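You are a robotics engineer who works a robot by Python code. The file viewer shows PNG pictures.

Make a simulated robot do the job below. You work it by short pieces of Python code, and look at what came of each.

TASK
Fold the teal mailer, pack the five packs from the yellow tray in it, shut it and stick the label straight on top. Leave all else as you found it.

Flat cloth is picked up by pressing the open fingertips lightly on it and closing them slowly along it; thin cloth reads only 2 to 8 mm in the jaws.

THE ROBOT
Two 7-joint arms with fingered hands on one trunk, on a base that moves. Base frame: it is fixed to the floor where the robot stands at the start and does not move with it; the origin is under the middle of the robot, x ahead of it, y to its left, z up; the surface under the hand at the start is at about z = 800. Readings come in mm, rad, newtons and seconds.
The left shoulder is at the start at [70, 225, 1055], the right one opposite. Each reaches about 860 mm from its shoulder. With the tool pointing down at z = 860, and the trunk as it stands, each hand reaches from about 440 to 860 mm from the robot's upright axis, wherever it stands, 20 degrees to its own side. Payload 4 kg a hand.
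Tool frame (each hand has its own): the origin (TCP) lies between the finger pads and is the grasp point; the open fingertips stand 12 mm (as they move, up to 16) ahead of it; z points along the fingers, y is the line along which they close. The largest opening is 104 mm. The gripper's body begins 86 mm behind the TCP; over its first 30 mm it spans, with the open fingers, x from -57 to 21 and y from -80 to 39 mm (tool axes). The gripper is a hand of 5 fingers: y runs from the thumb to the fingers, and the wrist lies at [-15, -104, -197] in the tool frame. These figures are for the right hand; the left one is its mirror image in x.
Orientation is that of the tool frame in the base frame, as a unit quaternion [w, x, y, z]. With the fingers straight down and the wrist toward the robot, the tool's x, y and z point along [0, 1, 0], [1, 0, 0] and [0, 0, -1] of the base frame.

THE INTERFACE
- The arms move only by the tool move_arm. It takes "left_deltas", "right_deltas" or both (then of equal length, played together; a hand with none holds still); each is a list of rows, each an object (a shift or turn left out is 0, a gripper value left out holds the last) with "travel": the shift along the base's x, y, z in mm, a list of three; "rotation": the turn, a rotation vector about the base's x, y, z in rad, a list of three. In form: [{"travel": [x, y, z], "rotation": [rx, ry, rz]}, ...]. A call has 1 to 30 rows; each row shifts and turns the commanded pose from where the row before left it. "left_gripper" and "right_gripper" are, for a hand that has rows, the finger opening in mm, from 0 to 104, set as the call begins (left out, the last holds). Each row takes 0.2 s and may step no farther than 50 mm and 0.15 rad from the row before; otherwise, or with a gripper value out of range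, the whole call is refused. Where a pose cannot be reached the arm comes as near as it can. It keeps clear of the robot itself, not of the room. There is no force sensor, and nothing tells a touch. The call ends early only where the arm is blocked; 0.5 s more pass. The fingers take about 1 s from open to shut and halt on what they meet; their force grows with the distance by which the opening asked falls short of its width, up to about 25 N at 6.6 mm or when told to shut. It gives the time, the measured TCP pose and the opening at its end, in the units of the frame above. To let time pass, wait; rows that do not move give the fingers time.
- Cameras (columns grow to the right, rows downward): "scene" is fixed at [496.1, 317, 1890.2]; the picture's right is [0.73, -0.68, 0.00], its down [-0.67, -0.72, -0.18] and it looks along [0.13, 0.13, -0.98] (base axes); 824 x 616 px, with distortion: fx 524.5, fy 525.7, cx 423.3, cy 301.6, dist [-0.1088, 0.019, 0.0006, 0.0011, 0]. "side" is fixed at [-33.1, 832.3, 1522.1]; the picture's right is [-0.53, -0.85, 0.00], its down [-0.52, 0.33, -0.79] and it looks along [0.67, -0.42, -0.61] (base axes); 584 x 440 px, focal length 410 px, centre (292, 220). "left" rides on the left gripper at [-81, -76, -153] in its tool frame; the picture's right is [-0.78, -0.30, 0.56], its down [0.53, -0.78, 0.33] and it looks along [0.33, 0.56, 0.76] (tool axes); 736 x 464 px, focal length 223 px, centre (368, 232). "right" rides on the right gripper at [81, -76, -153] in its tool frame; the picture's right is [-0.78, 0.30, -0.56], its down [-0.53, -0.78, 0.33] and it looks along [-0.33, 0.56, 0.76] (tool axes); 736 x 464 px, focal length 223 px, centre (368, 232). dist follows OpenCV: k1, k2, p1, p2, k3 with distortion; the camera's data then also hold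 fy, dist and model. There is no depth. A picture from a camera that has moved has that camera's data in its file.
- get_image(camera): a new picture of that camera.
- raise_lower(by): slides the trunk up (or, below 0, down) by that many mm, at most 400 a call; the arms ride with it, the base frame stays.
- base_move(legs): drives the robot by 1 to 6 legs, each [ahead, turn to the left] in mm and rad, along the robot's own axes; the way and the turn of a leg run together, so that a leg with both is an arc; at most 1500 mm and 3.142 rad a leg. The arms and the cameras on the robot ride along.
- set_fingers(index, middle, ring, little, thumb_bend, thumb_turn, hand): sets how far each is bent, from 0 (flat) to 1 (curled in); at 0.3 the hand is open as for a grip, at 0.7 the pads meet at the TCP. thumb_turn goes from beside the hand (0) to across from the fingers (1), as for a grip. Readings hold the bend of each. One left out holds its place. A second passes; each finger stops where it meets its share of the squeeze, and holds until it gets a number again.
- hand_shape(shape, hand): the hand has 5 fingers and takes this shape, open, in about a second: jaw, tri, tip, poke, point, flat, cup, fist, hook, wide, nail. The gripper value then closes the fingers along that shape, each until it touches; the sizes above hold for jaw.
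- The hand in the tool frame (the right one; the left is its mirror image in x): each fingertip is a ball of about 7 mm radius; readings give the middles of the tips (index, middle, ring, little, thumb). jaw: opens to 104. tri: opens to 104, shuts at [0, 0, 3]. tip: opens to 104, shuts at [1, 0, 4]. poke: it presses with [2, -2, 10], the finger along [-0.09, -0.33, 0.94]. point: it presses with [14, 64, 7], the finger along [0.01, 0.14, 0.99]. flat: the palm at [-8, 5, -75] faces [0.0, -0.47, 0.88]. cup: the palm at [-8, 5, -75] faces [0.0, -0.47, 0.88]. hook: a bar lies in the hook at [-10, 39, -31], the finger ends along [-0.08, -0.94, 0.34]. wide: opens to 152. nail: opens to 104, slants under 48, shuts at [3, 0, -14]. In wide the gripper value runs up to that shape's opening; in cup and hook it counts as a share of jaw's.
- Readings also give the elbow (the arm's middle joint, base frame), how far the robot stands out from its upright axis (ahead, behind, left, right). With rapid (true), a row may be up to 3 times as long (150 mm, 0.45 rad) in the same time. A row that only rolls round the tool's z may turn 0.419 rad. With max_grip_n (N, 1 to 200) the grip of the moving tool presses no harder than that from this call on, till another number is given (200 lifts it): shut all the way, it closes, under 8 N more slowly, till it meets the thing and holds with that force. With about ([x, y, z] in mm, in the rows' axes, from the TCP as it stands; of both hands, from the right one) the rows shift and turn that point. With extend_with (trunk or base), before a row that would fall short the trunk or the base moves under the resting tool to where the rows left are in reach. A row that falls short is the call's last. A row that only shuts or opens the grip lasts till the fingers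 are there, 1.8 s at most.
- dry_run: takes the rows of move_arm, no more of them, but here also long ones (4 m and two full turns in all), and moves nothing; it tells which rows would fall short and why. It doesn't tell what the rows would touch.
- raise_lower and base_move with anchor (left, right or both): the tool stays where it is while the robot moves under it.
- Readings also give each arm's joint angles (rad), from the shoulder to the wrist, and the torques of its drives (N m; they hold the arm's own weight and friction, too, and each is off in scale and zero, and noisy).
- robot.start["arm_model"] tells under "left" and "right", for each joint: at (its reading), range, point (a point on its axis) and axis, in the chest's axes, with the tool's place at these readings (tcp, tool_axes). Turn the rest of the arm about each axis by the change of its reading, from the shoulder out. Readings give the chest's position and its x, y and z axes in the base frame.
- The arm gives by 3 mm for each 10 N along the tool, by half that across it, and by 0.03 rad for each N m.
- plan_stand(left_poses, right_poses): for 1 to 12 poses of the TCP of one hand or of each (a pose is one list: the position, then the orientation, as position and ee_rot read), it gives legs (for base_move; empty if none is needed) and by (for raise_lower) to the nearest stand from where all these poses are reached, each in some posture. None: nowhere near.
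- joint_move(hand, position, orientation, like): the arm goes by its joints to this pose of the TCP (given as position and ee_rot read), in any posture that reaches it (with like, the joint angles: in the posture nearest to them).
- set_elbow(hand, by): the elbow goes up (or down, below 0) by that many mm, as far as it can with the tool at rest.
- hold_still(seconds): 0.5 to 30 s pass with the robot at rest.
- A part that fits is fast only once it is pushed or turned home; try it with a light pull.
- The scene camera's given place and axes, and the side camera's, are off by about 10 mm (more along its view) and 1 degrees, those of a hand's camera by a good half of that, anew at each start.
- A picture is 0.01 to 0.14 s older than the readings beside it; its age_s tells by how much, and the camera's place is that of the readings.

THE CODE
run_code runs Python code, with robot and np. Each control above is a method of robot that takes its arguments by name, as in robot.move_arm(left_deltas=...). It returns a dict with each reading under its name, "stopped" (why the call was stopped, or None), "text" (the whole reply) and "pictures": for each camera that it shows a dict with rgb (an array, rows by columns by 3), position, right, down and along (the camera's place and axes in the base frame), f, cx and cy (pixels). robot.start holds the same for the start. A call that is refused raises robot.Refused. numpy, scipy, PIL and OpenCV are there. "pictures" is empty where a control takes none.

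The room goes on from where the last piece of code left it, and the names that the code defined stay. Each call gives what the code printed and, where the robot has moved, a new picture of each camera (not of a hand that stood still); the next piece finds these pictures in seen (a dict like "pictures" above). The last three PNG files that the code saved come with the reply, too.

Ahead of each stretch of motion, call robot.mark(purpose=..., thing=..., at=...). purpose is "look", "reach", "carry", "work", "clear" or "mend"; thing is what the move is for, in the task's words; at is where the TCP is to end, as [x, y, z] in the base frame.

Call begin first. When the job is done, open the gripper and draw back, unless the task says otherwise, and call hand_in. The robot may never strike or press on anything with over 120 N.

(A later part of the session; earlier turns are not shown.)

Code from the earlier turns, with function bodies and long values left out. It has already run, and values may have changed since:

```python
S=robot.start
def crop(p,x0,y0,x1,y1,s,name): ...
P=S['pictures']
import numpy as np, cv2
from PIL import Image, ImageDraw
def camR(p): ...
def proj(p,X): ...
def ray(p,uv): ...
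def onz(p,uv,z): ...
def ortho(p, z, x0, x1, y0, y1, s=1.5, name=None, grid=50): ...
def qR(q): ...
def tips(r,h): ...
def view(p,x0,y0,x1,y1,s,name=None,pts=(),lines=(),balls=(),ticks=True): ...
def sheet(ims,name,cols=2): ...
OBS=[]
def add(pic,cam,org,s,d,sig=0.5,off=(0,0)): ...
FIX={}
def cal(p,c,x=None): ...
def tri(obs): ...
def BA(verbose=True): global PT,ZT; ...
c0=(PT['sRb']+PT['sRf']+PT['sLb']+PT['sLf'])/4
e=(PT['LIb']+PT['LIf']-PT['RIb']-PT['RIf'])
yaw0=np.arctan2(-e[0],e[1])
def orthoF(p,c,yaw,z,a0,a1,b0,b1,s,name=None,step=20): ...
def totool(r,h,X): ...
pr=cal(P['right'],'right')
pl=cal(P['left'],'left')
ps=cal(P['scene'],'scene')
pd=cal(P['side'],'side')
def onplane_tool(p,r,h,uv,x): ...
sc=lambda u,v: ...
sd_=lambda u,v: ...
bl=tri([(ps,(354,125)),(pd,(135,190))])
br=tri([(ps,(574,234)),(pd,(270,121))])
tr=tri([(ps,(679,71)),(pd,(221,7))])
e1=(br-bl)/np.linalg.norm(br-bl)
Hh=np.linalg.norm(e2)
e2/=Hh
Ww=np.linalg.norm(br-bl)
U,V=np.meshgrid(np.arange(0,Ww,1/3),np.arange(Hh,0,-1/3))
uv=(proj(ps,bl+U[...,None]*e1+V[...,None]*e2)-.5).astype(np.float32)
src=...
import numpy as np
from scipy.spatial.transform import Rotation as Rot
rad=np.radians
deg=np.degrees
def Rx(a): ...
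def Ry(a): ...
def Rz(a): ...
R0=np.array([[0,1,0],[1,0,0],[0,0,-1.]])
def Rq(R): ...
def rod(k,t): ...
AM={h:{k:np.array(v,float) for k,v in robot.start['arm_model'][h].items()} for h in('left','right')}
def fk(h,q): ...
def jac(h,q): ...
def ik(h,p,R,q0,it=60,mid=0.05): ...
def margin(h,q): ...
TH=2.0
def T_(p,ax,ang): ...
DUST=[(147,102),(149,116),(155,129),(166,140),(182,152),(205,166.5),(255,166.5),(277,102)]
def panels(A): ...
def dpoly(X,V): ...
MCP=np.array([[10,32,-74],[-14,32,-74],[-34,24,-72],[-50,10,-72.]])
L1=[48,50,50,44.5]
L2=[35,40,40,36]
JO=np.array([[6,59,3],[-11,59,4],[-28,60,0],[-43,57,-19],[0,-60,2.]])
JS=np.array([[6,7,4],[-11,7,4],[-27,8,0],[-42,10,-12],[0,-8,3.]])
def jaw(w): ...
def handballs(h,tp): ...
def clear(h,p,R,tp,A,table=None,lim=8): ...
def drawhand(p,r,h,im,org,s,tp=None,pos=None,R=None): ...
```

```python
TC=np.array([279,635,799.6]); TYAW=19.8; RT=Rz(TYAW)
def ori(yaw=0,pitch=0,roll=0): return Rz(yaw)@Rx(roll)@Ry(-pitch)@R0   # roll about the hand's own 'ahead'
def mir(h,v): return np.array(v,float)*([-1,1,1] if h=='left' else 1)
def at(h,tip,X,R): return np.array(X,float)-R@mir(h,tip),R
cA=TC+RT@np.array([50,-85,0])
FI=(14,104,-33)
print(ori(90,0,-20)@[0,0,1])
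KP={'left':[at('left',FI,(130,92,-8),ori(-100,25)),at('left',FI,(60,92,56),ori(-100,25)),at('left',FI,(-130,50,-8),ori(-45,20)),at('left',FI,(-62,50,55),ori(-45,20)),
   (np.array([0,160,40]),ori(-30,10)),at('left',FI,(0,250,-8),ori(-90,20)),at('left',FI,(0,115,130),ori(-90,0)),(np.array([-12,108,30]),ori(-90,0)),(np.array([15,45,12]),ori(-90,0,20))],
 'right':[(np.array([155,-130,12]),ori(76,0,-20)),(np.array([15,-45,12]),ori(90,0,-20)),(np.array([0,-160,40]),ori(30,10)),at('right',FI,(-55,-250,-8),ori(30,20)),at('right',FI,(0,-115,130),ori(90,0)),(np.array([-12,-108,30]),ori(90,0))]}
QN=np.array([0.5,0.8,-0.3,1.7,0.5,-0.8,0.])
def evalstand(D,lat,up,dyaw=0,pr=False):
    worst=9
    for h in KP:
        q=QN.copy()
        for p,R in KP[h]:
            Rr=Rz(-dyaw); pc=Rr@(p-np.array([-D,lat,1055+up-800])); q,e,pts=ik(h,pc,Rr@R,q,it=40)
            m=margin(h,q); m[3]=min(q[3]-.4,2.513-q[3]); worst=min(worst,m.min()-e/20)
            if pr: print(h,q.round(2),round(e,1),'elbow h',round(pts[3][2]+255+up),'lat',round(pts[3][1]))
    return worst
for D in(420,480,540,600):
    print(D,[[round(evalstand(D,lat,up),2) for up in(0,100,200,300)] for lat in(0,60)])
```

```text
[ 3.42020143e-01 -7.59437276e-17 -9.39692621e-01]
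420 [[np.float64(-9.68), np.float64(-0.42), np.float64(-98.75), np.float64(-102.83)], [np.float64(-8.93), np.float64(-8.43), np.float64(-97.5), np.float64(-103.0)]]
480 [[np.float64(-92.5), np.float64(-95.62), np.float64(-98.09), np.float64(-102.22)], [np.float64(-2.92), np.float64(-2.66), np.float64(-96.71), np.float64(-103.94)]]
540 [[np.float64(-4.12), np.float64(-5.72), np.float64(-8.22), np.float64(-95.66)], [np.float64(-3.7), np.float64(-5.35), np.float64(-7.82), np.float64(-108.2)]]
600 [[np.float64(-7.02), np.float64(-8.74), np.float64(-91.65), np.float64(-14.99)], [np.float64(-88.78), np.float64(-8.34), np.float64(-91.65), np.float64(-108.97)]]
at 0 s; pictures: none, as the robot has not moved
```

```python
src2=r'''
def allik(h,p,R,n=72):
    """all natural-branch postures (both wrist flips) over the elbow swivel; chest frame"""
    m=AM[h]; lo,hi=m['range'].T; p0,Rz0,pts0,ax0=fk(h,np.zeros(7)); Sh=pts0[1]; wt=Rz0.T@(pts0[5]-p0); Wp=p+R@wt; d=np.linalg.norm(Wp-Sh)
    E0=pts0[3]; qs=np.linspace(0.13,2.6,120); ds=np.array([np.linalg.norm(E0+rod(ax0[3],t)@(pts0[5]-E0)-Sh) for t in qs[::7]])
    if d>ds[0] or d<ds[-1]: return []
    q4=np.interp(-d,-ds,qs[::7]); R4=rod(ax0[3],q4); v=E0+R4@(pts0[5]-E0)-Sh; u=(Wp-Sh)/d
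    Ra=Rot.align_vectors([u],[v/np.linalg.norm(v)])[0].as_matrix(); out=[]
    A3=np.round(ax0)
    def eul(Rm,ax,seq):
        e=Rot.from_matrix(Rm).as_euler(seq); sg=np.array([ax[i]['XYZ'.index(seq[i])] for i in range(3)]); return e,sg
    for t in np.arange(n)*2*np.pi/n:
        R3=rod(u,t)@Ra; e,sg=eul(R3,A3[:3],'YXZ')
        for e3 in(e,np.array([e[0]+np.pi,np.pi-e[1],e[2]+np.pi])):
            q3=(e3*sg+np.pi)%(2*np.pi)-np.pi
            if (q3<lo[:3]).any() or (q3>hi[:3]).any(): continue
            w,sw=eul((R3@R4).T@R@Rz0.T,A3[4:],'ZYZ')
            for w3 in(w,np.array([w[0]+np.pi,-w[1],w[2]+np.pi])):
                q=np.r_[q3,q4,(w3*sw+np.pi)%(2*np.pi)-np.pi]; mg=margin(h,q); mg[3]=min(q4-.3,2.6-q4)
                if mg.min()>0: out.append((mg.min(),q,Sh+R3@(E0-Sh)))
    return out
'''
import warnings; warnings.filterwarnings('ignore')
open('lib.py','a').write(src2); exec(src2)
def evalstand(D,lat,up,dyaw=0,pr=False):
    W=[]
    for h in KP:
        for p,R in KP[h]:
            Rr=Rz(-dyaw); pc=Rr@(p-np.array([-D,lat,1055+up-800])); o=[x for x in allik(h,pc,Rr@R,36) if abs(x[2][1])>200 and (abs(x[1][4])+abs(x[1][6])<np.pi*1.05)]
            b=max(o,key=lambda x:x[0]) if o else None; W.append(b[0] if o else -1)
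            if pr: print(h,(b[1].round(2),round(b[0],2),'elbow',(b[2]+[0,0,255+up]).round()) if o else None)
    return W
for D in(400,460,520):
  for lat in (0,70):
    for up in(0,100,200): print(D,lat,up,np.round(evalstand(D,lat,up),1))
```

```text
400 0 0 [ 0.7  0.9 -1.  -1.   0.   0.8  0.6  0.4  0.3  0.7  0.3  0.   0.2  0.6
  0.4]
400 0 100 [0.3 0.9 0.3 0.1 0.2 0.9 0.6 0.5 0.4 0.8 0.4 0.2 0.4 0.6 0.5]
400 0 200 [-1.   0.7  0.6  0.4  0.4  0.6  0.7  0.7  0.7  1.   0.7  0.4  0.8  0.7
  0.7]
400 70 0 [ 0.8  1.  -1.  -1.   0.1  0.9  0.5  0.5  0.4  0.7  0.3  0.1  0.4  0.7
  0.4]
400 70 100 [0.4 1.  0.3 0.1 0.2 1.  0.5 0.5 0.5 0.8 0.4 0.2 0.6 0.7 0.5]
400 70 200 [-1.   0.7  0.6  0.4  0.4  0.8  0.7  0.7  0.7  1.   0.6  0.4  0.9  0.8
  0.7]
460 0 0 [ 0.   0.8 -1.  -1.   0.2  0.8  0.8  0.7  0.5  1.   0.5  0.2  0.2  0.8
  0.7]
460 0 100 [-1.   0.7  0.3  0.2  0.3  0.7  0.8  0.7  0.6  1.1  0.6  0.3  0.5  0.8
  0.7]
460 0 200 [-1.   0.1  0.7  0.5  0.6  0.2  0.9  0.9  0.8  1.   0.8  0.6  0.8  0.9
  0.9]
460 70 0 [0.2 0.9 0.  0.  0.3 0.9 0.8 0.7 0.6 1.  0.5 0.3 0.4 0.7 0.7]
460 70 100 [-1.   0.7  0.3  0.2  0.4  0.9  0.8  0.8  0.7  1.1  0.6  0.4  0.7  0.8
  0.7]
460 70 200 [-1.   0.3  0.7  0.5  0.6  0.5  0.9  0.9  0.9  1.   0.8  0.6  1.   0.9
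  0.9]
520 0 0 [-1.   0.4  0.1  0.2  0.5  0.7  0.8  0.9  0.8  1.   0.8  0.5  0.4  0.8
  0.9]
520 0 100 [-1.  -1.   0.4  0.4  0.6  0.3  0.9  1.   0.9  0.9  0.9  0.5  0.6  0.9
  1. ]
520 0 200 [-1.  -1.   0.7  0.7  0.7 -1.   0.9  1.1  1.   0.7  1.   0.7  0.9  0.9
  1.1]
520 70 0 [-1.   0.5  0.1  0.2  0.5  0.8  0.8  0.9  0.8  1.   0.7  0.5  0.5  0.7
  0.8]
520 70 100 [-1.   0.2  0.4  0.4  0.6  0.6  0.8  1.   0.9  0.9  0.8  0.6  0.8  0.8
  0.9]
520 70 200 [-1.  -1.   0.7  0.7  0.8 -1.   1.   0.9  0.8  0.6  1.   0.8  1.1  0.9
  1. ]
at 0 s; pictures: none, as the robot has not moved
```

```python
ims=[Image.fromarray(ortho(p,0,-900,1300,-1400,1600,0.28,None,grid=200)) for p in(ps,pd,pr,pl)]
sheet(ims,'a.png')
print('bench top corner',onz(ps,[(76,48)],900).round(),onz(ps,[(0,135)],900).round())
KP['left'][0]=at('left',FI,(125,92,-8),ori(-75,25))
print(np.round(evalstand(460,50,130,pr=True),1))
print(robot.plan_stand(left_poses=[list(map(float,cA+RT@p))+Rq(RT@R) for p,R in KP['left']],right_poses=[list(map(float,cA+RT@p))+Rq(RT@R) for p,R in KP['right']])['text'])
```

```text
bench top corner [[ 438. 1412.  900.]] [[ 187. 1353.  900.]]
left (array([ 0.51,  0.28, -0.29,  0.96,  1.49, -1.21, -1.55]), np.float64(0.66), 'elbow', array([243., 311., 117.]))
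left (array([ 0.87,  0.5 , -1.02,  0.91, -1.04,  1.34,  1.42]), np.float64(0.61), 'elbow', array([304., 367., 201.]))
left (array([-0.7 ,  0.14, -0.17,  2.2 ,  0.74, -0.72, -0.95]), np.float64(0.4), 'elbow', array([-127.,  266.,  123.]))
left (array([-0.48, -0.02, -0.09,  2.29,  0.63, -1.08, -0.83]), np.float64(0.31), 'elbow', array([-65., 216.,  83.]))
left (array([ 0.  ,  0.1 , -0.18,  2.19,  0.32, -1.38, -0.23]), np.float64(0.41), 'elbow', array([ 90., 254.,  56.]))
left (array([ 0.72,  0.91, -1.17,  1.08, -0.78,  1.19,  1.21]), np.float64(0.78), 'elbow', array([219., 474., 227.]))
left (array([ 1.16,  0.96, -1.32,  1.79,  1.82, -1.09, -0.89]), np.float64(0.81), 'elbow', array([261., 484., 309.]))
left (array([ 0.83,  0.65, -1.1 ,  1.8 ,  1.39, -1.13, -0.65]), np.float64(0.8), 'elbow', array([278., 411., 208.]))
left (array([ 0.5 ,  0.37, -0.82,  1.86,  0.8 , -1.19, -0.77]), np.float64(0.74), 'elbow', array([233., 331., 118.]))
right (array([ 1.06,  0.78, -1.36,  1.46,  1.47, -0.69, -0.9 ]), np.float64(1.14), 'elbow', array([ 289., -443.,  267.]))
right (array([ 1.3 ,  0.84, -1.83,  1.93,  1.17, -0.5 , -0.48]), np.float64(0.67), 'elbow', array([ 294., -459.,  316.]))
right (array([-0.02,  0.1 ,  0.17,  2.18,  0.57, -1.47, -0.51]), np.float64(0.42), 'elbow', array([  84., -262.,   57.]))
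right (array([ 0.58,  1.5 , -1.76,  1.9 ,  1.41,  0.5 , -0.35]), np.float64(0.7), 'elbow', array([  91., -553.,  347.]))
right (array([ 1.22,  1.14, -1.39,  1.69, -1.14,  1.15,  1.95]), np.float64(0.86), 'elbow', array([ 217., -517.,  334.]))
right (array([ 1.21,  0.96, -1.6 ,  1.82,  1.8 , -0.85, -0.93]), np.float64(0.78), 'elbow', array([ 262., -484.,  311.]))
[0.7 0.6 0.4 0.3 0.4 0.8 0.8 0.8 0.7 1.1 0.7 0.4 0.7 0.9 0.8]
legs: [[0.0, -1.571], [-525.0, 0.0], [0.0, 1.571]]
by: 200.0
at 0 s; pictures: scene, side, a.png
```

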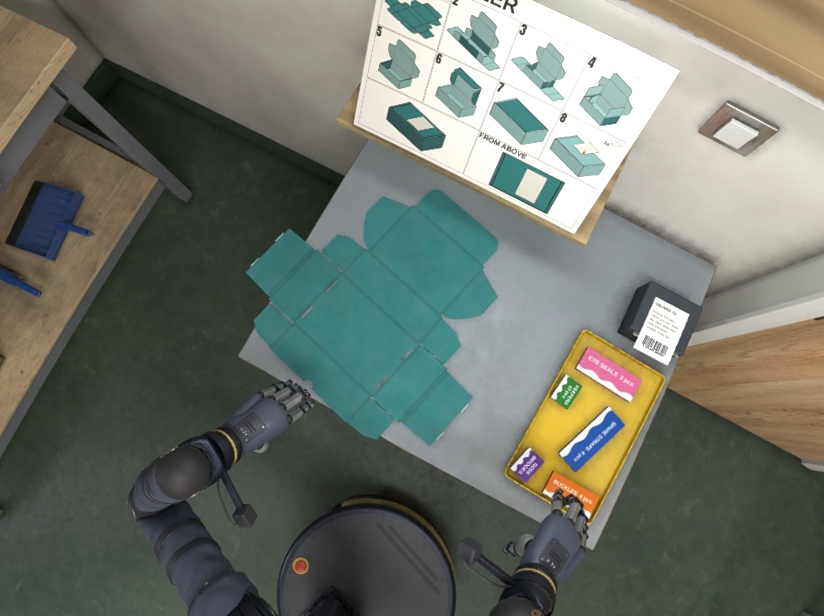

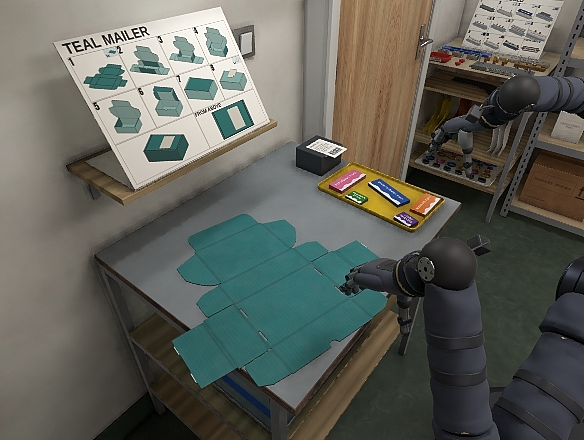

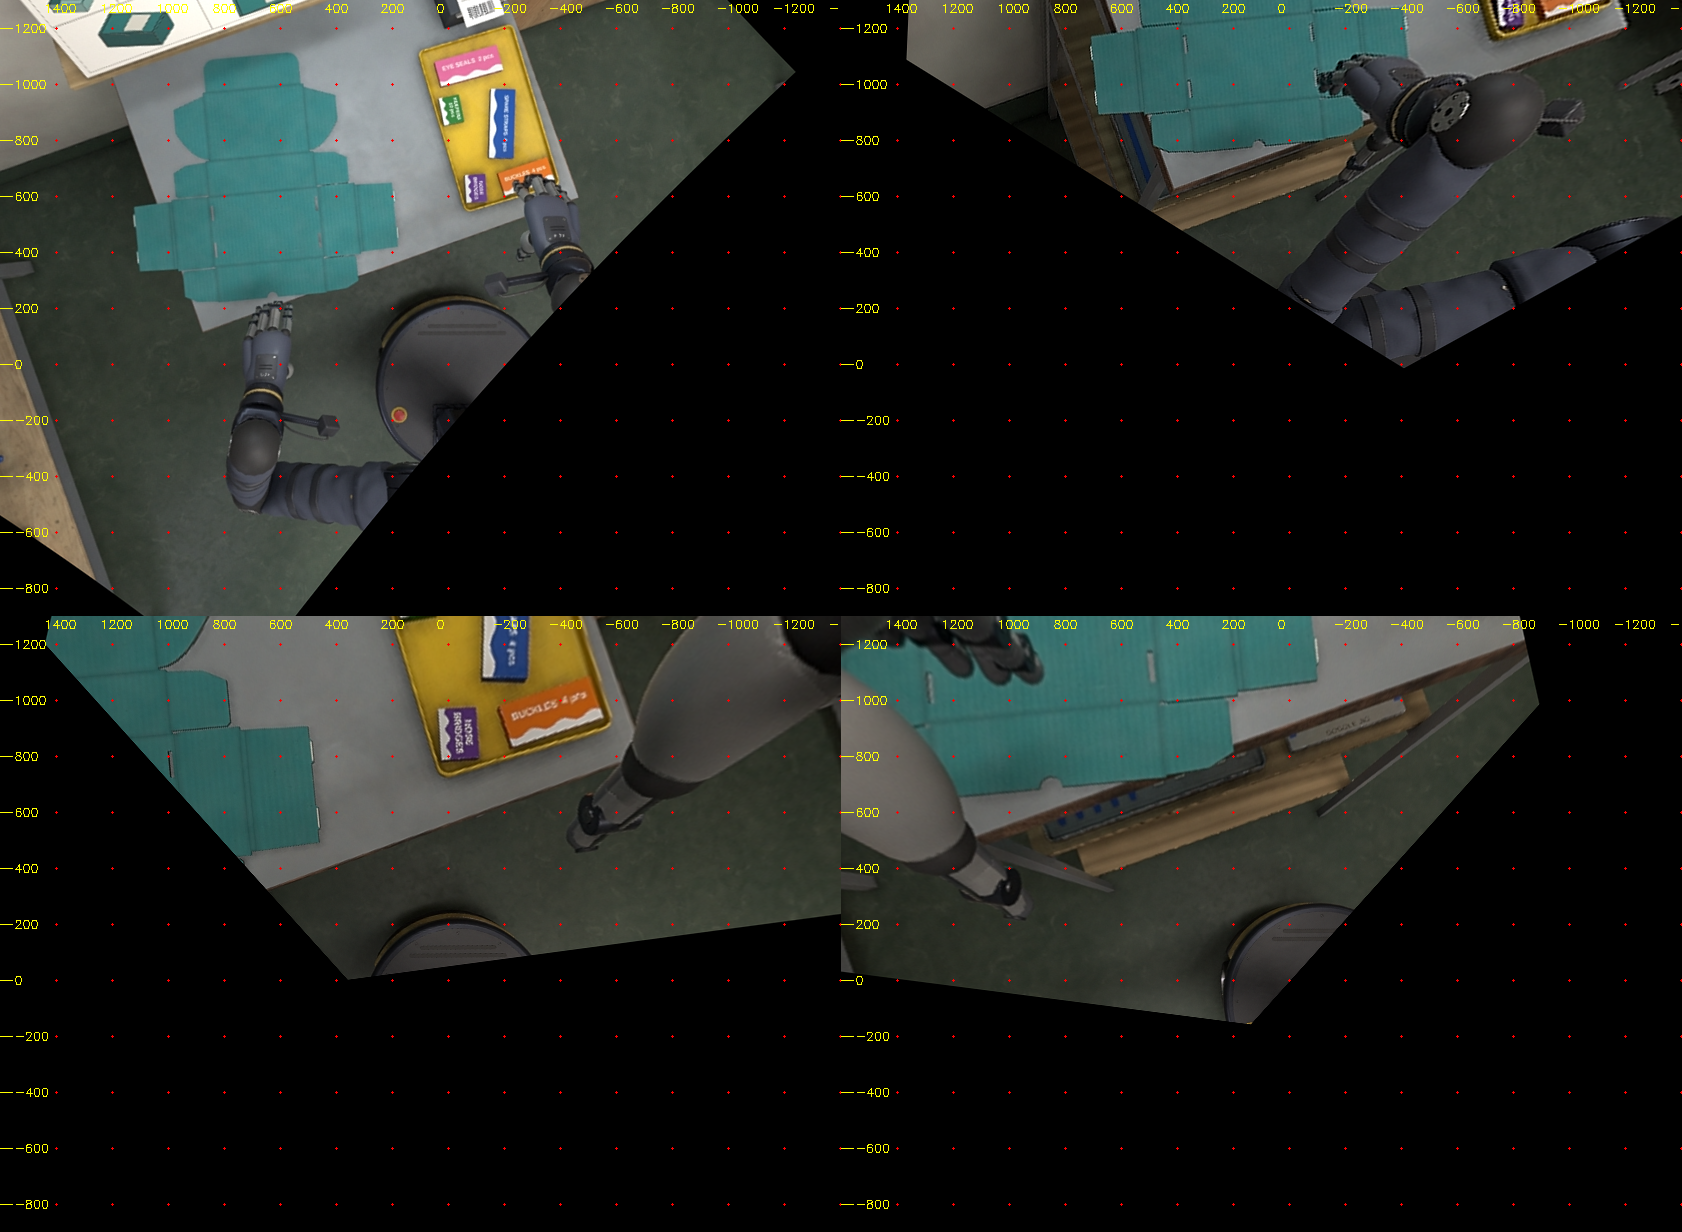

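```python
LOG=[]; ST=S
def upd(r):
    global ST
    LOG.append(r); ST=r
    if r.get('stopped'): print('STOPPED:',r['stopped'])
    return r
def show(hs=('left','right'),tipsF=False):
    for h in hs:
        print(h,np.round(ST[h+'_position'],1),'w',ST[h+'_gripper_width'],'q',np.round(ST[h+'_joint angles'],2),'tq',np.round(ST[h+'_joint torques'],2),'elbow',np.round(ST[h+'_elbow']))
        if tipsF: print('  ',ST[h+'_shape'],ST[h+'_bend'],ST[h+'_fingertips'])
tx,ty,th=-85,480,rad(15)
d=np.hypot(tx,ty); a1=np.arctan2(-ty,-tx)
robot.mark(purpose='reach',thing='teal mailer',at=[495,460,900])
upd(robot.raise_lower(by=130))
r=upd(robot.base_move(legs=[[0,float(a1)],[-float(d),0],[0,float(th-a1)]]))
print(r['text'])
```

```text
time: 12.5
left_position: [110.0, 972.5, 1077.0]
left_ee_rot: [0.0, 0.629, 0.777, 0.0]
left_gripper_width: 103.7
left_shape: jaw
left_bend: [0.3, 0.3, 0.3, 0.3, 0.3, 0.97]
left_fingertips: [[-6.1, 57.7, 3.5], [10.8, 57.8, 4.5], [28.3, 59.6, -0.8], [42.3, 56.9, -18.7], [0.4, -59.5, 2.0]]
left_joint angles: [-0.372, 0.97, 1.248, 2.367, 1.459, -1.887, 0.229]
left_joint torques: [1.27, 10.8, 4.37, -0.08, -0.25, 0.61, -0.1]
left_elbow: [-177.6, 972.8, 1023.0]
right_position: [398.6, 631.2, 1152.5]
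right_ee_rot: [0.0, 0.63, 0.777, 0.0]
right_gripper_width: 103.7
right_shape: jaw
right_bend: [0.3, 0.3, 0.3, 0.3, 0.3, 0.97]
right_fingertips: [[5.9, 58.3, 2.8], [-10.5, 59.0, 4.4], [-27.5, 59.1, -0.4], [-42.9, 56.9, -18.8], [-0.1, -58.8, 1.6]]
right_joint angles: [1.866, 0.18, -1.379, 1.691, -1.902, 1.73, -1.691]
right_joint torques: [13.38, 1.91, 9.24, -0.09, -0.86, -0.36, 0.05]
right_elbow: [343.3, 293.4, 1283.3]
trunk travel left (down, up): [-679.0, 261.0]
robot x, y, heading: [-87.9, 474.7, 0.209]
stands out: [582.0, 270.0, 576.0, 323.0]
chest position: [-84.5, 474.6, 1184.7]
chest axes: [[0.9782, 0.2079, -0.0001], [-0.2079, 0.9782, -0.0001], [0.0001, 0.0001, 1.0]]
at 12 s; pictures: scene, right, left, side
```

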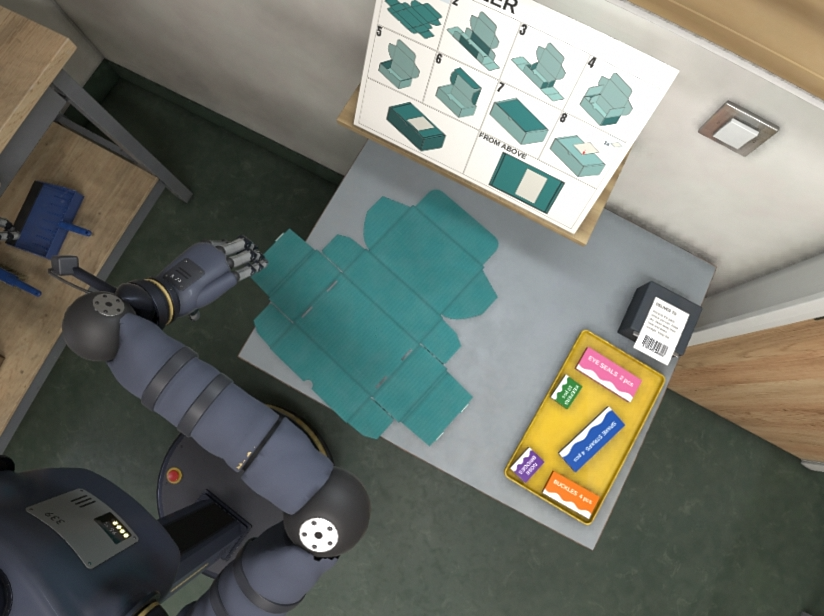

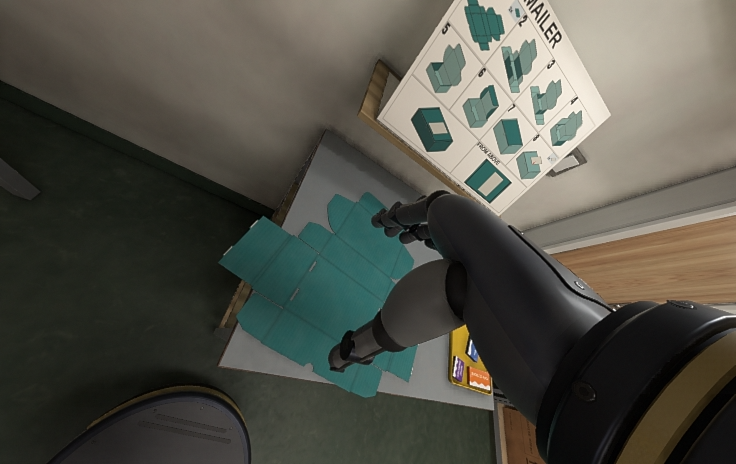

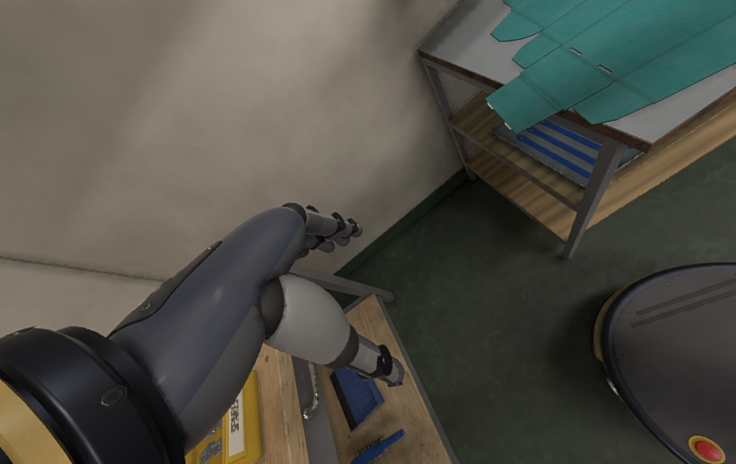

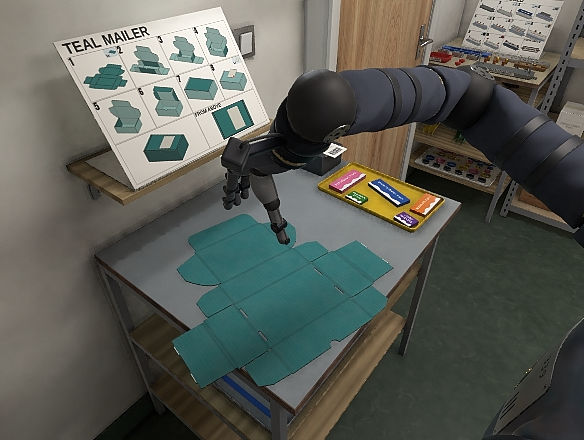

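```python
BOX=dict(c=np.array([c0[0],c0[1],ZT]),yaw=deg(yaw0)); ANG={}
def b2w(X,box=None):
    box=box or BOX; return box['c']+np.asarray(X,float)@Rz(box['yaw']).T
def w2b(X,box=None):
    box=box or BOX; return (np.asarray(X,float)-box['c'])@Rz(box['yaw'])
def boxlines(A=None,box=None): return [b2w(np.r_[V,V[:1]],box) for V in panels(ANG if A is None else A).values()]
def pic(c,src=None): return cal((src or seen)[c],c)
P1=dict(seen)
view(pic('right'),200,160,440,410,5,'a.png',lines=boxlines(),balls=tips(ST,'right'),pts=[PT['Tnl']])
view(pic('left'),470,0,736,160,5,'b.png',lines=boxlines(),pts=[PT['Tnl']])
sheet([view(pic('side'),205,150,315,260,7,balls=tips(ST,'right')),view(pic('scene'),180,220,290,330,7,balls=tips(ST,'right'))],'c.png')
```

```text
at 12 s; pictures: a.png, b.png, c.png
```

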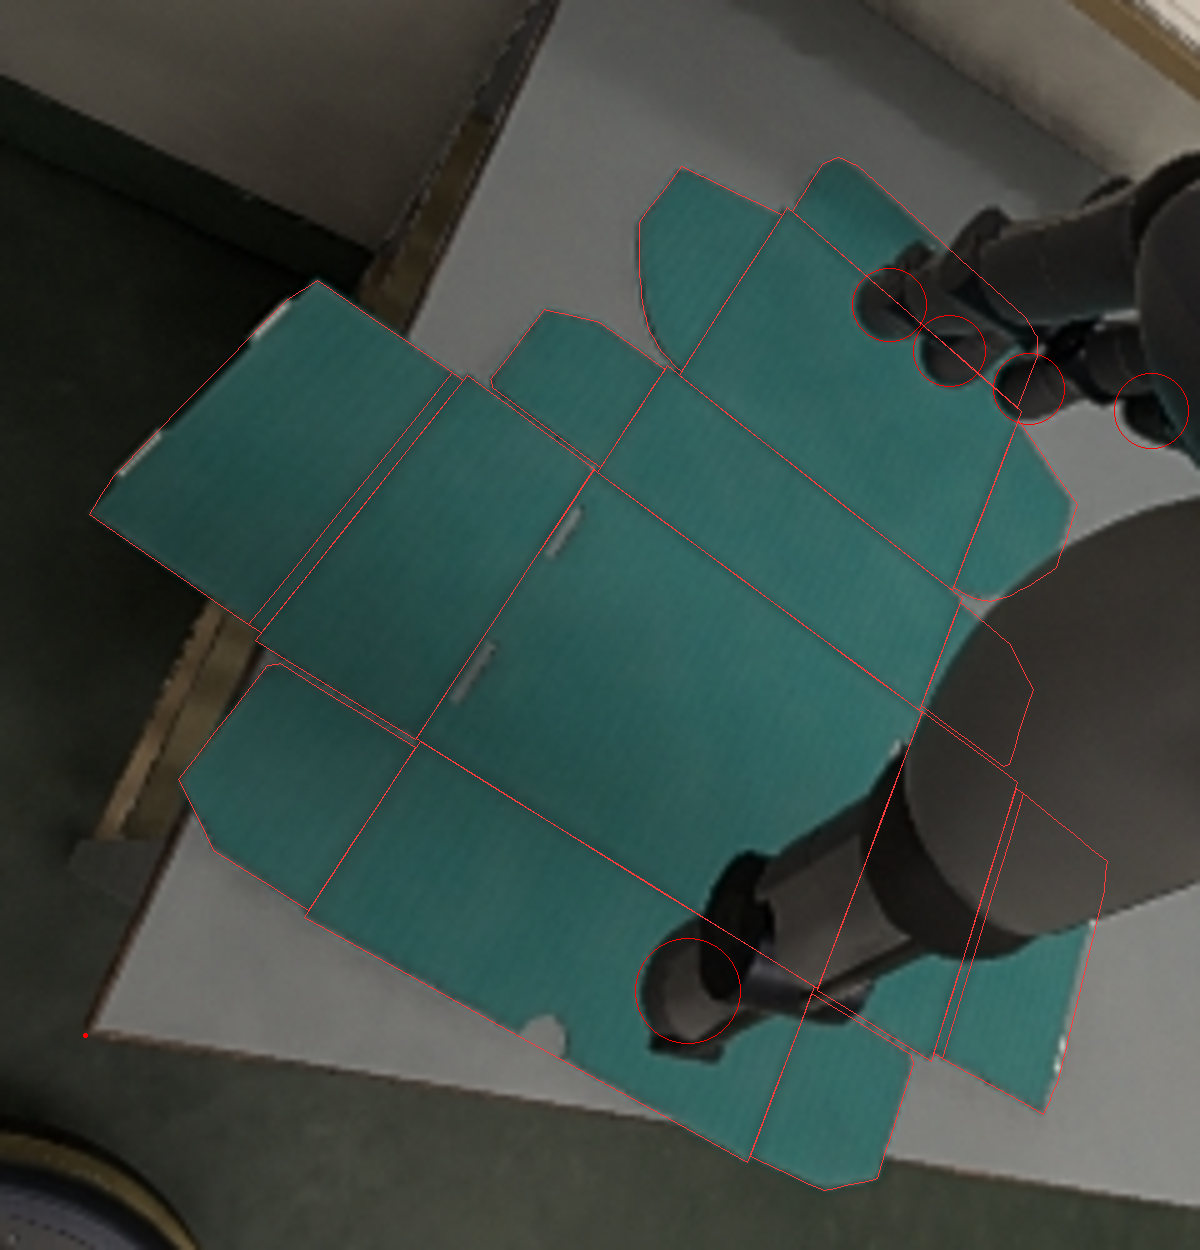

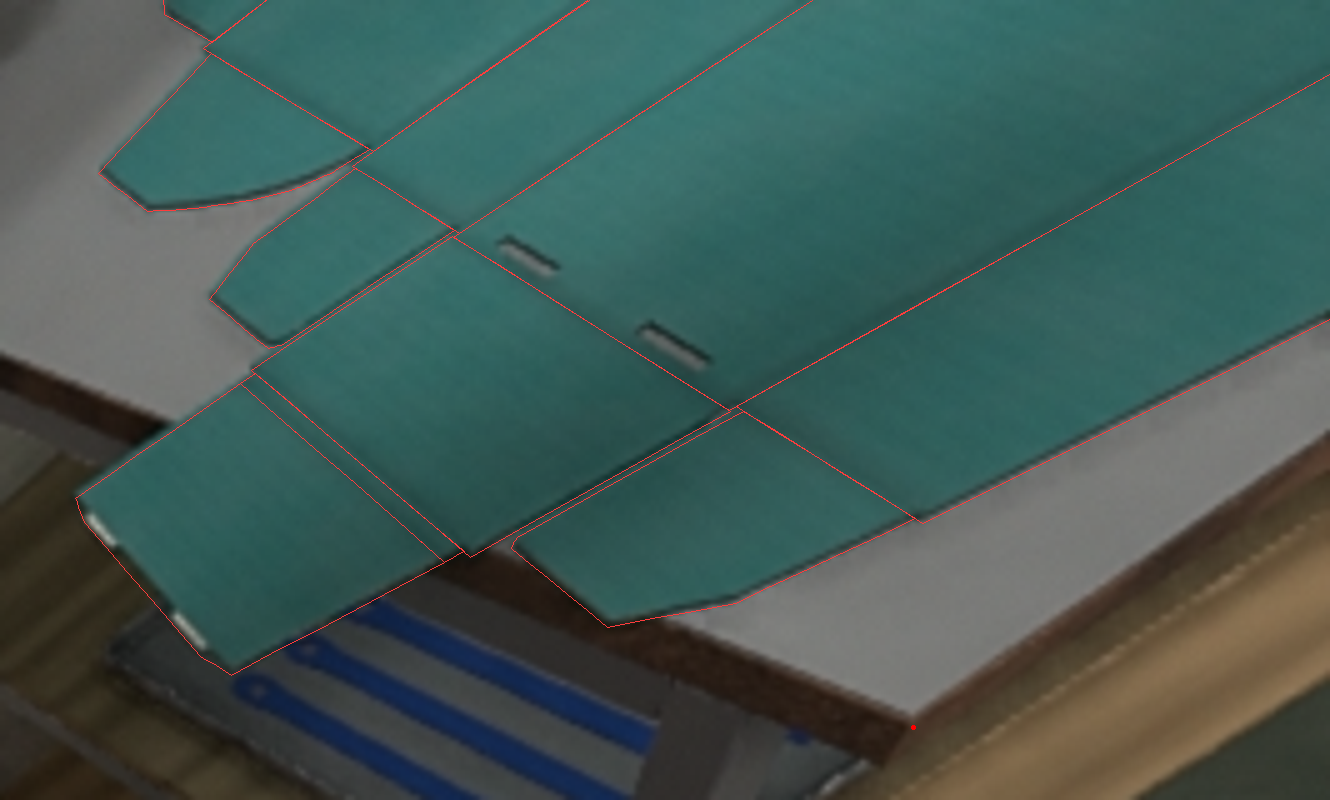

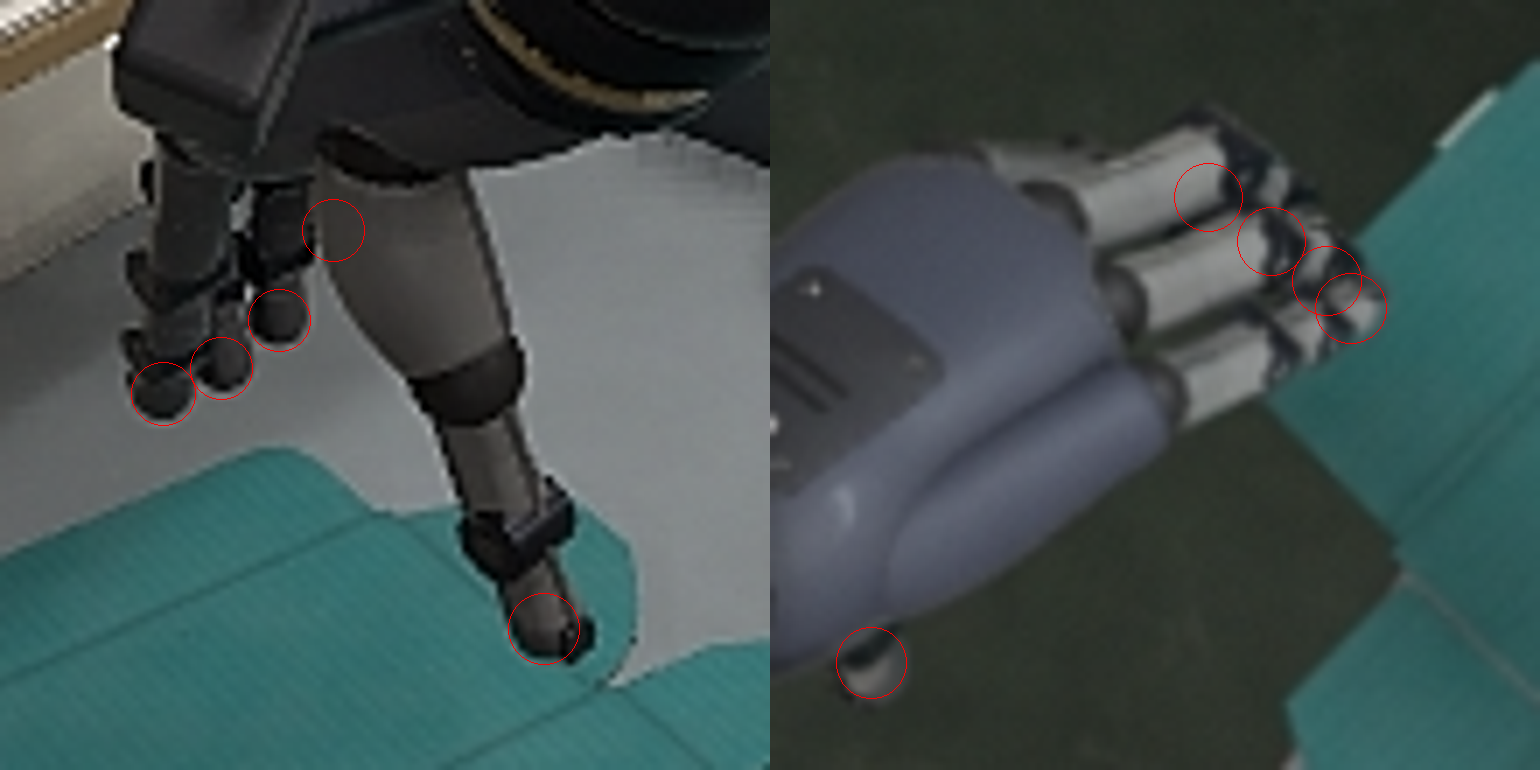

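```python
add(P1['left'],'left',(470,0),5,dict(sLb=(529,258),sLf=(674,346),LD=(99,171),LBE=(208,297),LIb=(76,494),LIf=(231,668),LFE=(608,622),Tnl=(912,718)),0.6)
add(P1['right'],'right',(200,160),5,dict(LIb=(318,281),LIf=(90,513),LD=(682,167),LBE=(545,310),LFE=(179,779),RFE=(878,1177),sLb=(565,532),sLf=(474,672),Nr=(566,1057),Tnl=(88,1030)),0.6)
for i,t in enumerate(tips(ST,'right')): FIX[f'right{i}_1']=t
add(P1['side'],'side',(205,150),7,{'right0_1':(162,390),'right1_1':(221,365),'right2_1':(279,317)},0.7)
BA(False)
c0=(PT['sRb']+PT['sRf']+PT['sLb']+PT['sLf'])/4; e=(PT['LIb']+PT['LIf']-PT['RIb']-PT['RIf']); yaw0=np.arctan2(-e[0],e[1])
BOX=dict(c=np.array([c0[0],c0[1],ZT]),yaw=deg(yaw0)); print(BOX,PT['Tnl'],PT['Tnr'],PT['Tfl'])
TC=np.r_[PT['Tnl'][:2],ZT]; v=PT['Tnr']-PT['Tnl']; TYAW=deg(np.arctan2(v[0],-v[1])); RT=Rz(TYAW); print(TYAW)
src3=r'''
from scipy.spatial.transform import Slerp
def chest(): return np.array(ST['chest position']),np.array(ST['chest axes']).T
def postures(h,p,R,n=72):
    c,Rc=chest(); return [(m,q,c+Rc@e) for m,q,e in allik(h,Rc.T@(p-c),Rc.T@R,n)]
def W(p,R,box=None):
    box=box or BOX; return b2w(p,box),Rz(box['yaw'])@R
def meas(h): return np.array(ST[h+'_position']),qR(ST[h+'_ee_rot'])
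CMD={}
def dense(start,way,step=30,ang=0.12):
    """waypoints (p,R[,step]) -> evenly cut poses"""
    out=[]; p0,Ra=start
    for w in way:
        p1,Rb=w[:2]; st=w[2] if len(w)>2 else step; rv=Rot.from_matrix(Rb@Ra.T).as_rotvec()
        n=max(1,int(np.ceil(max(np.linalg.norm(p1-p0)/st,np.linalg.norm(rv)/ang)-1e-6)))
        for k in range(1,n+1): out.append((p0+(p1-p0)*k/n,Rot.from_rotvec(rv*k/n).as_matrix()@Ra))
        p0,Ra=p1,Rb
    return out
def smooth(start,way,step=40,ang=0.13,rounds=3):
    """a flowing path through free air: corners cut, rows evenly spaced"""
    Ps=[start]+[w[:2] for w in way]
    def mix(a,b,t): return (a[0]+(b[0]-a[0])*t,Rot.from_rotvec(Rot.from_matrix(b[1]@a[1].T).as_rotvec()*t).as_matrix()@a[1])
    for _ in range(rounds):
        if len(Ps)<3: break
        Q=[Ps[0]]
        for i,(a,b) in enumerate(zip(Ps[:-1],Ps[1:])):
            if i>0: Q.append(mix(a,b,.25))
            if i<len(Ps)-2: Q.append(mix(a,b,.75))
        Ps=Q+[Ps[-1]]
    L=np.r_[0,np.cumsum([max(np.linalg.norm(b[0]-a[0])/step,np.linalg.norm(Rot.from_matrix(b[1]@a[1].T).as_rotvec())/ang)+1e-9 for a,b in zip(Ps[:-1],Ps[1:])])]
    n=max(1,int(np.ceil(L[-1]))); out=[]
    for s in np.linspace(0,L[-1],n+1)[1:]:
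        i=min(np.searchsorted(L,s,'right')-1,len(Ps)-2); out.append(mix(Ps[i],Ps[i+1],(s-L[i])/(L[i+1]-L[i])))
    return out
def rows(start,poses):
    o=[]; p0,Ra=start
    for p,R in poses:
        o.append(dict(travel=[float(x) for x in p-p0],rotation=[float(x) for x in Rot.from_matrix(R@Ra.T).as_rotvec()])); p0,Ra=p,R
    return o
def cur(h): return CMD.get(h) or meas(h)
def go(left=None,right=None,dry=False,**kw):
    PS={h:list(p) for h,p in(('left',left),('right',right)) if p is not None}; n=max(len(p) for p in PS.values())
    for h in PS: PS[h]+= [PS[h][-1]]*(n-len(PS[h]))
    if dry:
        a={h+'_deltas':rows(cur(h),PS[h][::-1][::(n+29)//30][::-1]) for h in PS}; print(robot.dry_run(**a)['text']); return
    k=(n+29)//30; m=(n+k-1)//k
    for i in range(0,n,m):
        a={h+'_deltas':rows(cur(h),PS[h][i:i+m]) for h in PS}; r=upd(robot.move_arm(**a,**kw))
        for h in PS: CMD[h]=PS[h][i:i+m][-1]
        if r.get('stopped'):
            for h in PS: CMD.pop(h,None)
            print(r['text'][:600]); break
    for h in PS:
        p,R=meas(h); print(h,'off target',np.round(p-PS[h][-1][0],1),'turn',np.round(Rot.from_matrix(R@PS[h][-1][1].T).as_rotvec(),3),'w',r[h+'_gripper_width'])
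    return r
def tipsR(h): return np.array(ST[h+'_fingertips'])*([-1,1,1] if h=='left' else 1)
def tabf(X):
    Y=(b2w(X)-TC)@RT; return Y*[1,-1,1]
def check(h,poses,tp=None,A=None,lim=6,every=1,skip=()):
    for i,(p,R) in enumerate(poses):
        if i%every and i<len(poses)-1: continue
        a=ANG if A is None else (A[i] if isinstance(A,list) else A); t=tipsR(h) if tp is None else (tp[i] if isinstance(tp,list) else tp)
        c=[x for x in clear(h,w2b(p),Rz(-BOX['yaw'])@R,t,a,tabf,lim) if x[1:] not in skip]
        if c: print(i,c[:7])
def track(h,poses):
    """my guess at the joint path"""
    c,Rc=chest(); q=np.array(ST[h+'_joint angles']); wm=9
    for i,(p,R) in enumerate(poses):
        q,e,pts=ik(h,Rc.T@(p-c),Rc.T@R,q,it=14,mid=.01); wm=min(wm,margin(h,q).min())
        if e>2: print('  row',i,'err',round(e,1),q.round(2))
    print(h,'end q',q.round(2),'least margin',round(wm,2),'elbow',(c+Rc@pts[3]).round())
'''
open('lib.py','a').write(src3); exec(src3)
def holdpose(h,a,b,w=90,press=0,lean=20,yaw=90):
    s=1 if h=='right' else -1; tp=jaw(w); best=None
    for pit in np.arange(-6,6,.1):
        R=ori(yaw*s,pit,-lean*s); z=(np.array([mir(h,t) for t in tp])@R.T)[:,2]
        if best is None or abs(z[0]-z[4])<best[0]: best=(abs(z[0]-z[4]),R,z)
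    return np.array([a,b,TH+7-best[2][0]-press]),best[1]
p,R=holdpose('right',15,-40); print(p,(p+jaw(90)@R.T).round(1))
for A in({},dict(B=110),dict(F=110,B=90),dict(F=90,B=90,eFL=90,eBL=90,oL=90,sL=90,iL=20)): print(A,clear('right',p,R,jaw(90),A,None,12))
pw,Rw=W(p+[0,0,110],R)
for m,q,e in postures('right',pw,Rw,36):
    if q[5]<0: print(round(m,2),q.round(2),e.round())
```

```text
rms 0.5366879564342164 zt 799.7989445975016 +- 0.8947263366824608
scene [ 5.3305e+00  6.8160e-01  1.4372e+01 -1.9000e-03 -3.6000e-03  1.1900e-02]
side [-5.3281e+00  9.7990e-01  1.7846e+00  2.9000e-03  5.0000e-04  3.8000e-03]
left [ 1.8959e+00 -9.9251e+00  4.8512e+00 -4.0000e-03  5.8000e-03  1.2800e-02]
right [ 1.4169e+00 -3.3504e+00  6.6609e+00  8.0000e-03 -1.0000e-04  6.0000e-04]
res left0_0 left [1.  1.3]
res left1_0 left [1.1 1.6]
res left4_0 left [-2.2 -1.3]
res right4_0 right [ 0.8 -1.5]
res right0_0 side [ 1.5 -0.3]
res left2_0 side [2.3 0.3]
res left1_0 side [ 2.2 -0.6]
res left0_0 side [ 0.5 -1.6]
{'c': array([495.2962512 , 504.72749028, 799.7989446 ]), 'yaw': np.float64(5.456800993211388)} [280.06277698 634.67776079 799.91981729] [ 555.02676449 -133.78025788  799.707959  ] [894.70525815 855.14702712 799.59828876]
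19.68785109729645
[ 15.         -40.          12.54678751] [[  9.9  12.1   9. ]
 [ 26.2  12.1  14. ]
 [ 40.6  13.   23.6]
 [ 48.6  10.1  45.6]
 [ 16.3 -92.9   9.1]]
{} [(0.0, 'f0', 'floor'), (0.1, 'th', 'floor'), (5.0, 'f1', 'floor')]
{'B': 110} [(-11.4, 'palm', 'lid'), (-11.1, 'f3', 'lid'), (-7.9, 'wrist', 'dR'), (-4.8, 'wrist', 'lid'), (-4.4, 'f3', 'B'), (0.0, 'f0', 'floor'), (0.1, 'th', 'floor'), (0.6, 'palm', 'dR'), (4.1, 'f2', 'lid'), (5.0, 'f1', 'floor'), (5.4, 'wrist', 'tuck'), (8.7, 'f2', 'B')]
{'F': 110, 'B': 90} [(0.0, 'f0', 'floor'), (0.1, 'th', 'floor'), (5.0, 'f1', 'floor')]
{'F': 90, 'B': 90, 'eFL': 90, 'eBL': 90, 'oL': 90, 'sL': 90, 'iL': 20} [(0.0, 'f0', 'floor'), (0.1, 'th', 'floor'), (4.4, 'f1', 'iL'), (5.0, 'f1', 'floor'), (7.9, 'f2', 'iL')]
0.21 [ 0.59  0.02  0.01  1.69  0.67 -1.8  -1.28] [229. 303. 923.]
0.13 [ 0.6  -0.1   0.13  1.69  0.53 -1.88 -1.39] [223. 342. 926.]
0.07 [ 0.63 -0.23  0.26  1.69  0.38 -1.94 -1.52] [217. 380. 935.]
0.03 [ 0.67 -0.35  0.39  1.69  0.21 -1.98 -1.66] [213. 415. 951.]
0.09 [ 2.01  0.6  -2.48  1.69  2.67 -0.27 -1.44] [ 321.  149. 1290.]
0.02 [-1.13  2.54  0.66  1.69  2.67 -0.27 -1.44] [ 321.  149. 1290.]
0.27 [ 1.9   0.7  -2.29  1.69  2.23 -0.35 -1.1 ] [ 320.  126. 1258.]
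0.49 [ 1.77  0.77 -2.08  1.69  1.97 -0.47 -0.93] [ 317.  108. 1223.]
0.73 [ 1.6   0.82 -1.84  1.69  1.79 -0.6  -0.85] [ 313.   96. 1186.]
0.91 [ 1.41  0.83 -1.58  1.69  1.65 -0.73 -0.82] [ 307.   91. 1147.]
0.91 [ 1.23  0.82 -1.32  1.69  1.53 -0.86 -0.82] [ 300.   93. 1109.]
0.91 [ 1.06  0.77 -1.08  1.69  1.43 -1.   -0.83] [ 292.  102. 1071.]
0.88 [ 0.92  0.7  -0.87  1.69  1.33 -1.13 -0.86] [ 284.  116. 1036.]
0.75 [ 0.81  0.61 -0.68  1.69  1.24 -1.26 -0.9 ] [ 274.  137. 1004.]
0.63 [ 0.72  0.51 -0.51  1.69  1.14 -1.38 -0.95] [265. 163. 976.]
0.51 [ 0.66  0.39 -0.37  1.69  1.03 -1.5  -1.01] [255. 194. 954.]
0.4 [ 0.62  0.27 -0.23  1.69  0.92 -1.61 -1.09] [246. 228. 937.]
0.3 [ 0.6   0.15 -0.11  1.69  0.8  -1.71 -1.18] [237. 265. 927.]
at 12 s; pictures: none, as the robot has not moved
```

```python
for a in(5,12,20):
  for lean in(20,27,34):
    p,R=holdpose('right',a,-40,lean=lean); o=[]
    for A in(dict(B=110,F=90),dict(B=115,F=90),dict(F=110,B=90),dict(F=120,B=90)):
        c=[x for x in clear('right',p,R,jaw(90),A,None,40) if x[2] not in('floor','oR')]; o.append(c[0])
    print(a,lean,o)
```

```text
5 20 [(-2.5, 'f3', 'lid'), (-15.7, 'wrist', 'dR'), (8.6, 'f0', 'F'), (0.6, 'f0', 'F')]
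5 27 [(6.6, 'f3', 'lid'), (-3.2, 'f3', 'lid'), (-0.5, 'f0', 'F'), (-6.3, 'f0', 'F')]
5 34 [(6.8, 'palm', 'F'), (6.2, 'f3', 'lid'), (-9.7, 'f0', 'F'), (-11.1, 'th', 'F')]
12 20 [(-9.1, 'f3', 'lid'), (-22.1, 'wrist', 'dR'), (14.7, 'palm', 'F'), (6.8, 'f0', 'F')]
12 27 [(0.1, 'f3', 'lid'), (-9.5, 'f3', 'lid'), (5.0, 'palm', 'F'), (-1.4, 'f0', 'F')]
12 34 [(7.7, 'f3', 'B'), (-0.2, 'f3', 'lid'), (-4.9, 'palm', 'F'), (-9.7, 'f0', 'F')]
20 20 [(-15.3, 'palm', 'lid'), (-29.3, 'wrist', 'dR'), (10.4, 'f3', 'B'), (10.4, 'f3', 'B')]
20 27 [(-7.5, 'f3', 'lid'), (-15.0, 'palm', 'lid'), (11.4, 'palm', 'F'), (5.6, 'f0', 'F')]
20 34 [(0.2, 'f3', 'B'), (-7.4, 'f3', 'lid'), (1.3, 'palm', 'F'), (-3.5, 'f0', 'F')]
at 12 s; pictures: none, as the robot has not moved
```

```python
p,R=holdpose('right',12,-40,lean=30); pw,Rw=W(p+[0,0,100],R)
o=[x for x in postures('right',pw,Rw) if x[1][5]<0.3 and abs(x[1][4])+abs(x[1][6])<3.3]; m,q,e=max(o,key=lambda x:x[0]-abs(x[2][2]-1090)/400); print(m,q.round(2),e.round())
robot.mark(purpose='reach',thing='teal mailer',at=[float(x) for x in b2w(p)])
r=upd(robot.joint_move(hand='right',position=[float(x) for x in pw],orientation=Rq(Rw),like=[float(x) for x in q]))
r=upd(robot.hand_shape(shape='flat',hand='left'))
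show(tipsF=True); print(pw)
```

```text
0.789012092201288 [ 1.14  0.87 -1.31  1.81  1.3  -0.73 -0.75] [ 284.   77. 1094.]
left [ 110.3  972.3 1076.9] w 0.0 q [-0.37  0.97  1.25  2.37  1.46 -1.89  0.23] tq [ 1.79 11.25  4.51 -0.22 -0.31  0.74 -0.08] elbow [-178.  974. 1022.]
   flat [0.0, 0.03, 0.03, 0.07, 0.33, 0.2] [[-11.2, 93.3, -22.0], [10.5, 102.1, -15.3], [32.0, 95.1, -20.8], [52.9, 70.6, -30.2], [-47.2, 52.8, -43.8]]
right [511.7 466.1 913. ] w 104.1 q [ 1.14  0.87 -1.3   1.81  1.3  -0.73 -0.76] tq [12.4   2.65 10.61  4.32 -0.26  0.43  0.11] elbow [ 282.   76. 1095.]
   jaw [0.3, 0.3, 0.3, 0.3, 0.3, 0.97] [[5.9, 58.3, 2.8], [-10.5, 59.0, 4.4], [-27.5, 59.1, -0.4], [-42.9, 56.9, -18.8], [-0.1, -58.8, 1.6]]
[511.04567862 466.04990587 912.62542018]
at 18 s; pictures: scene, right, left, side
```

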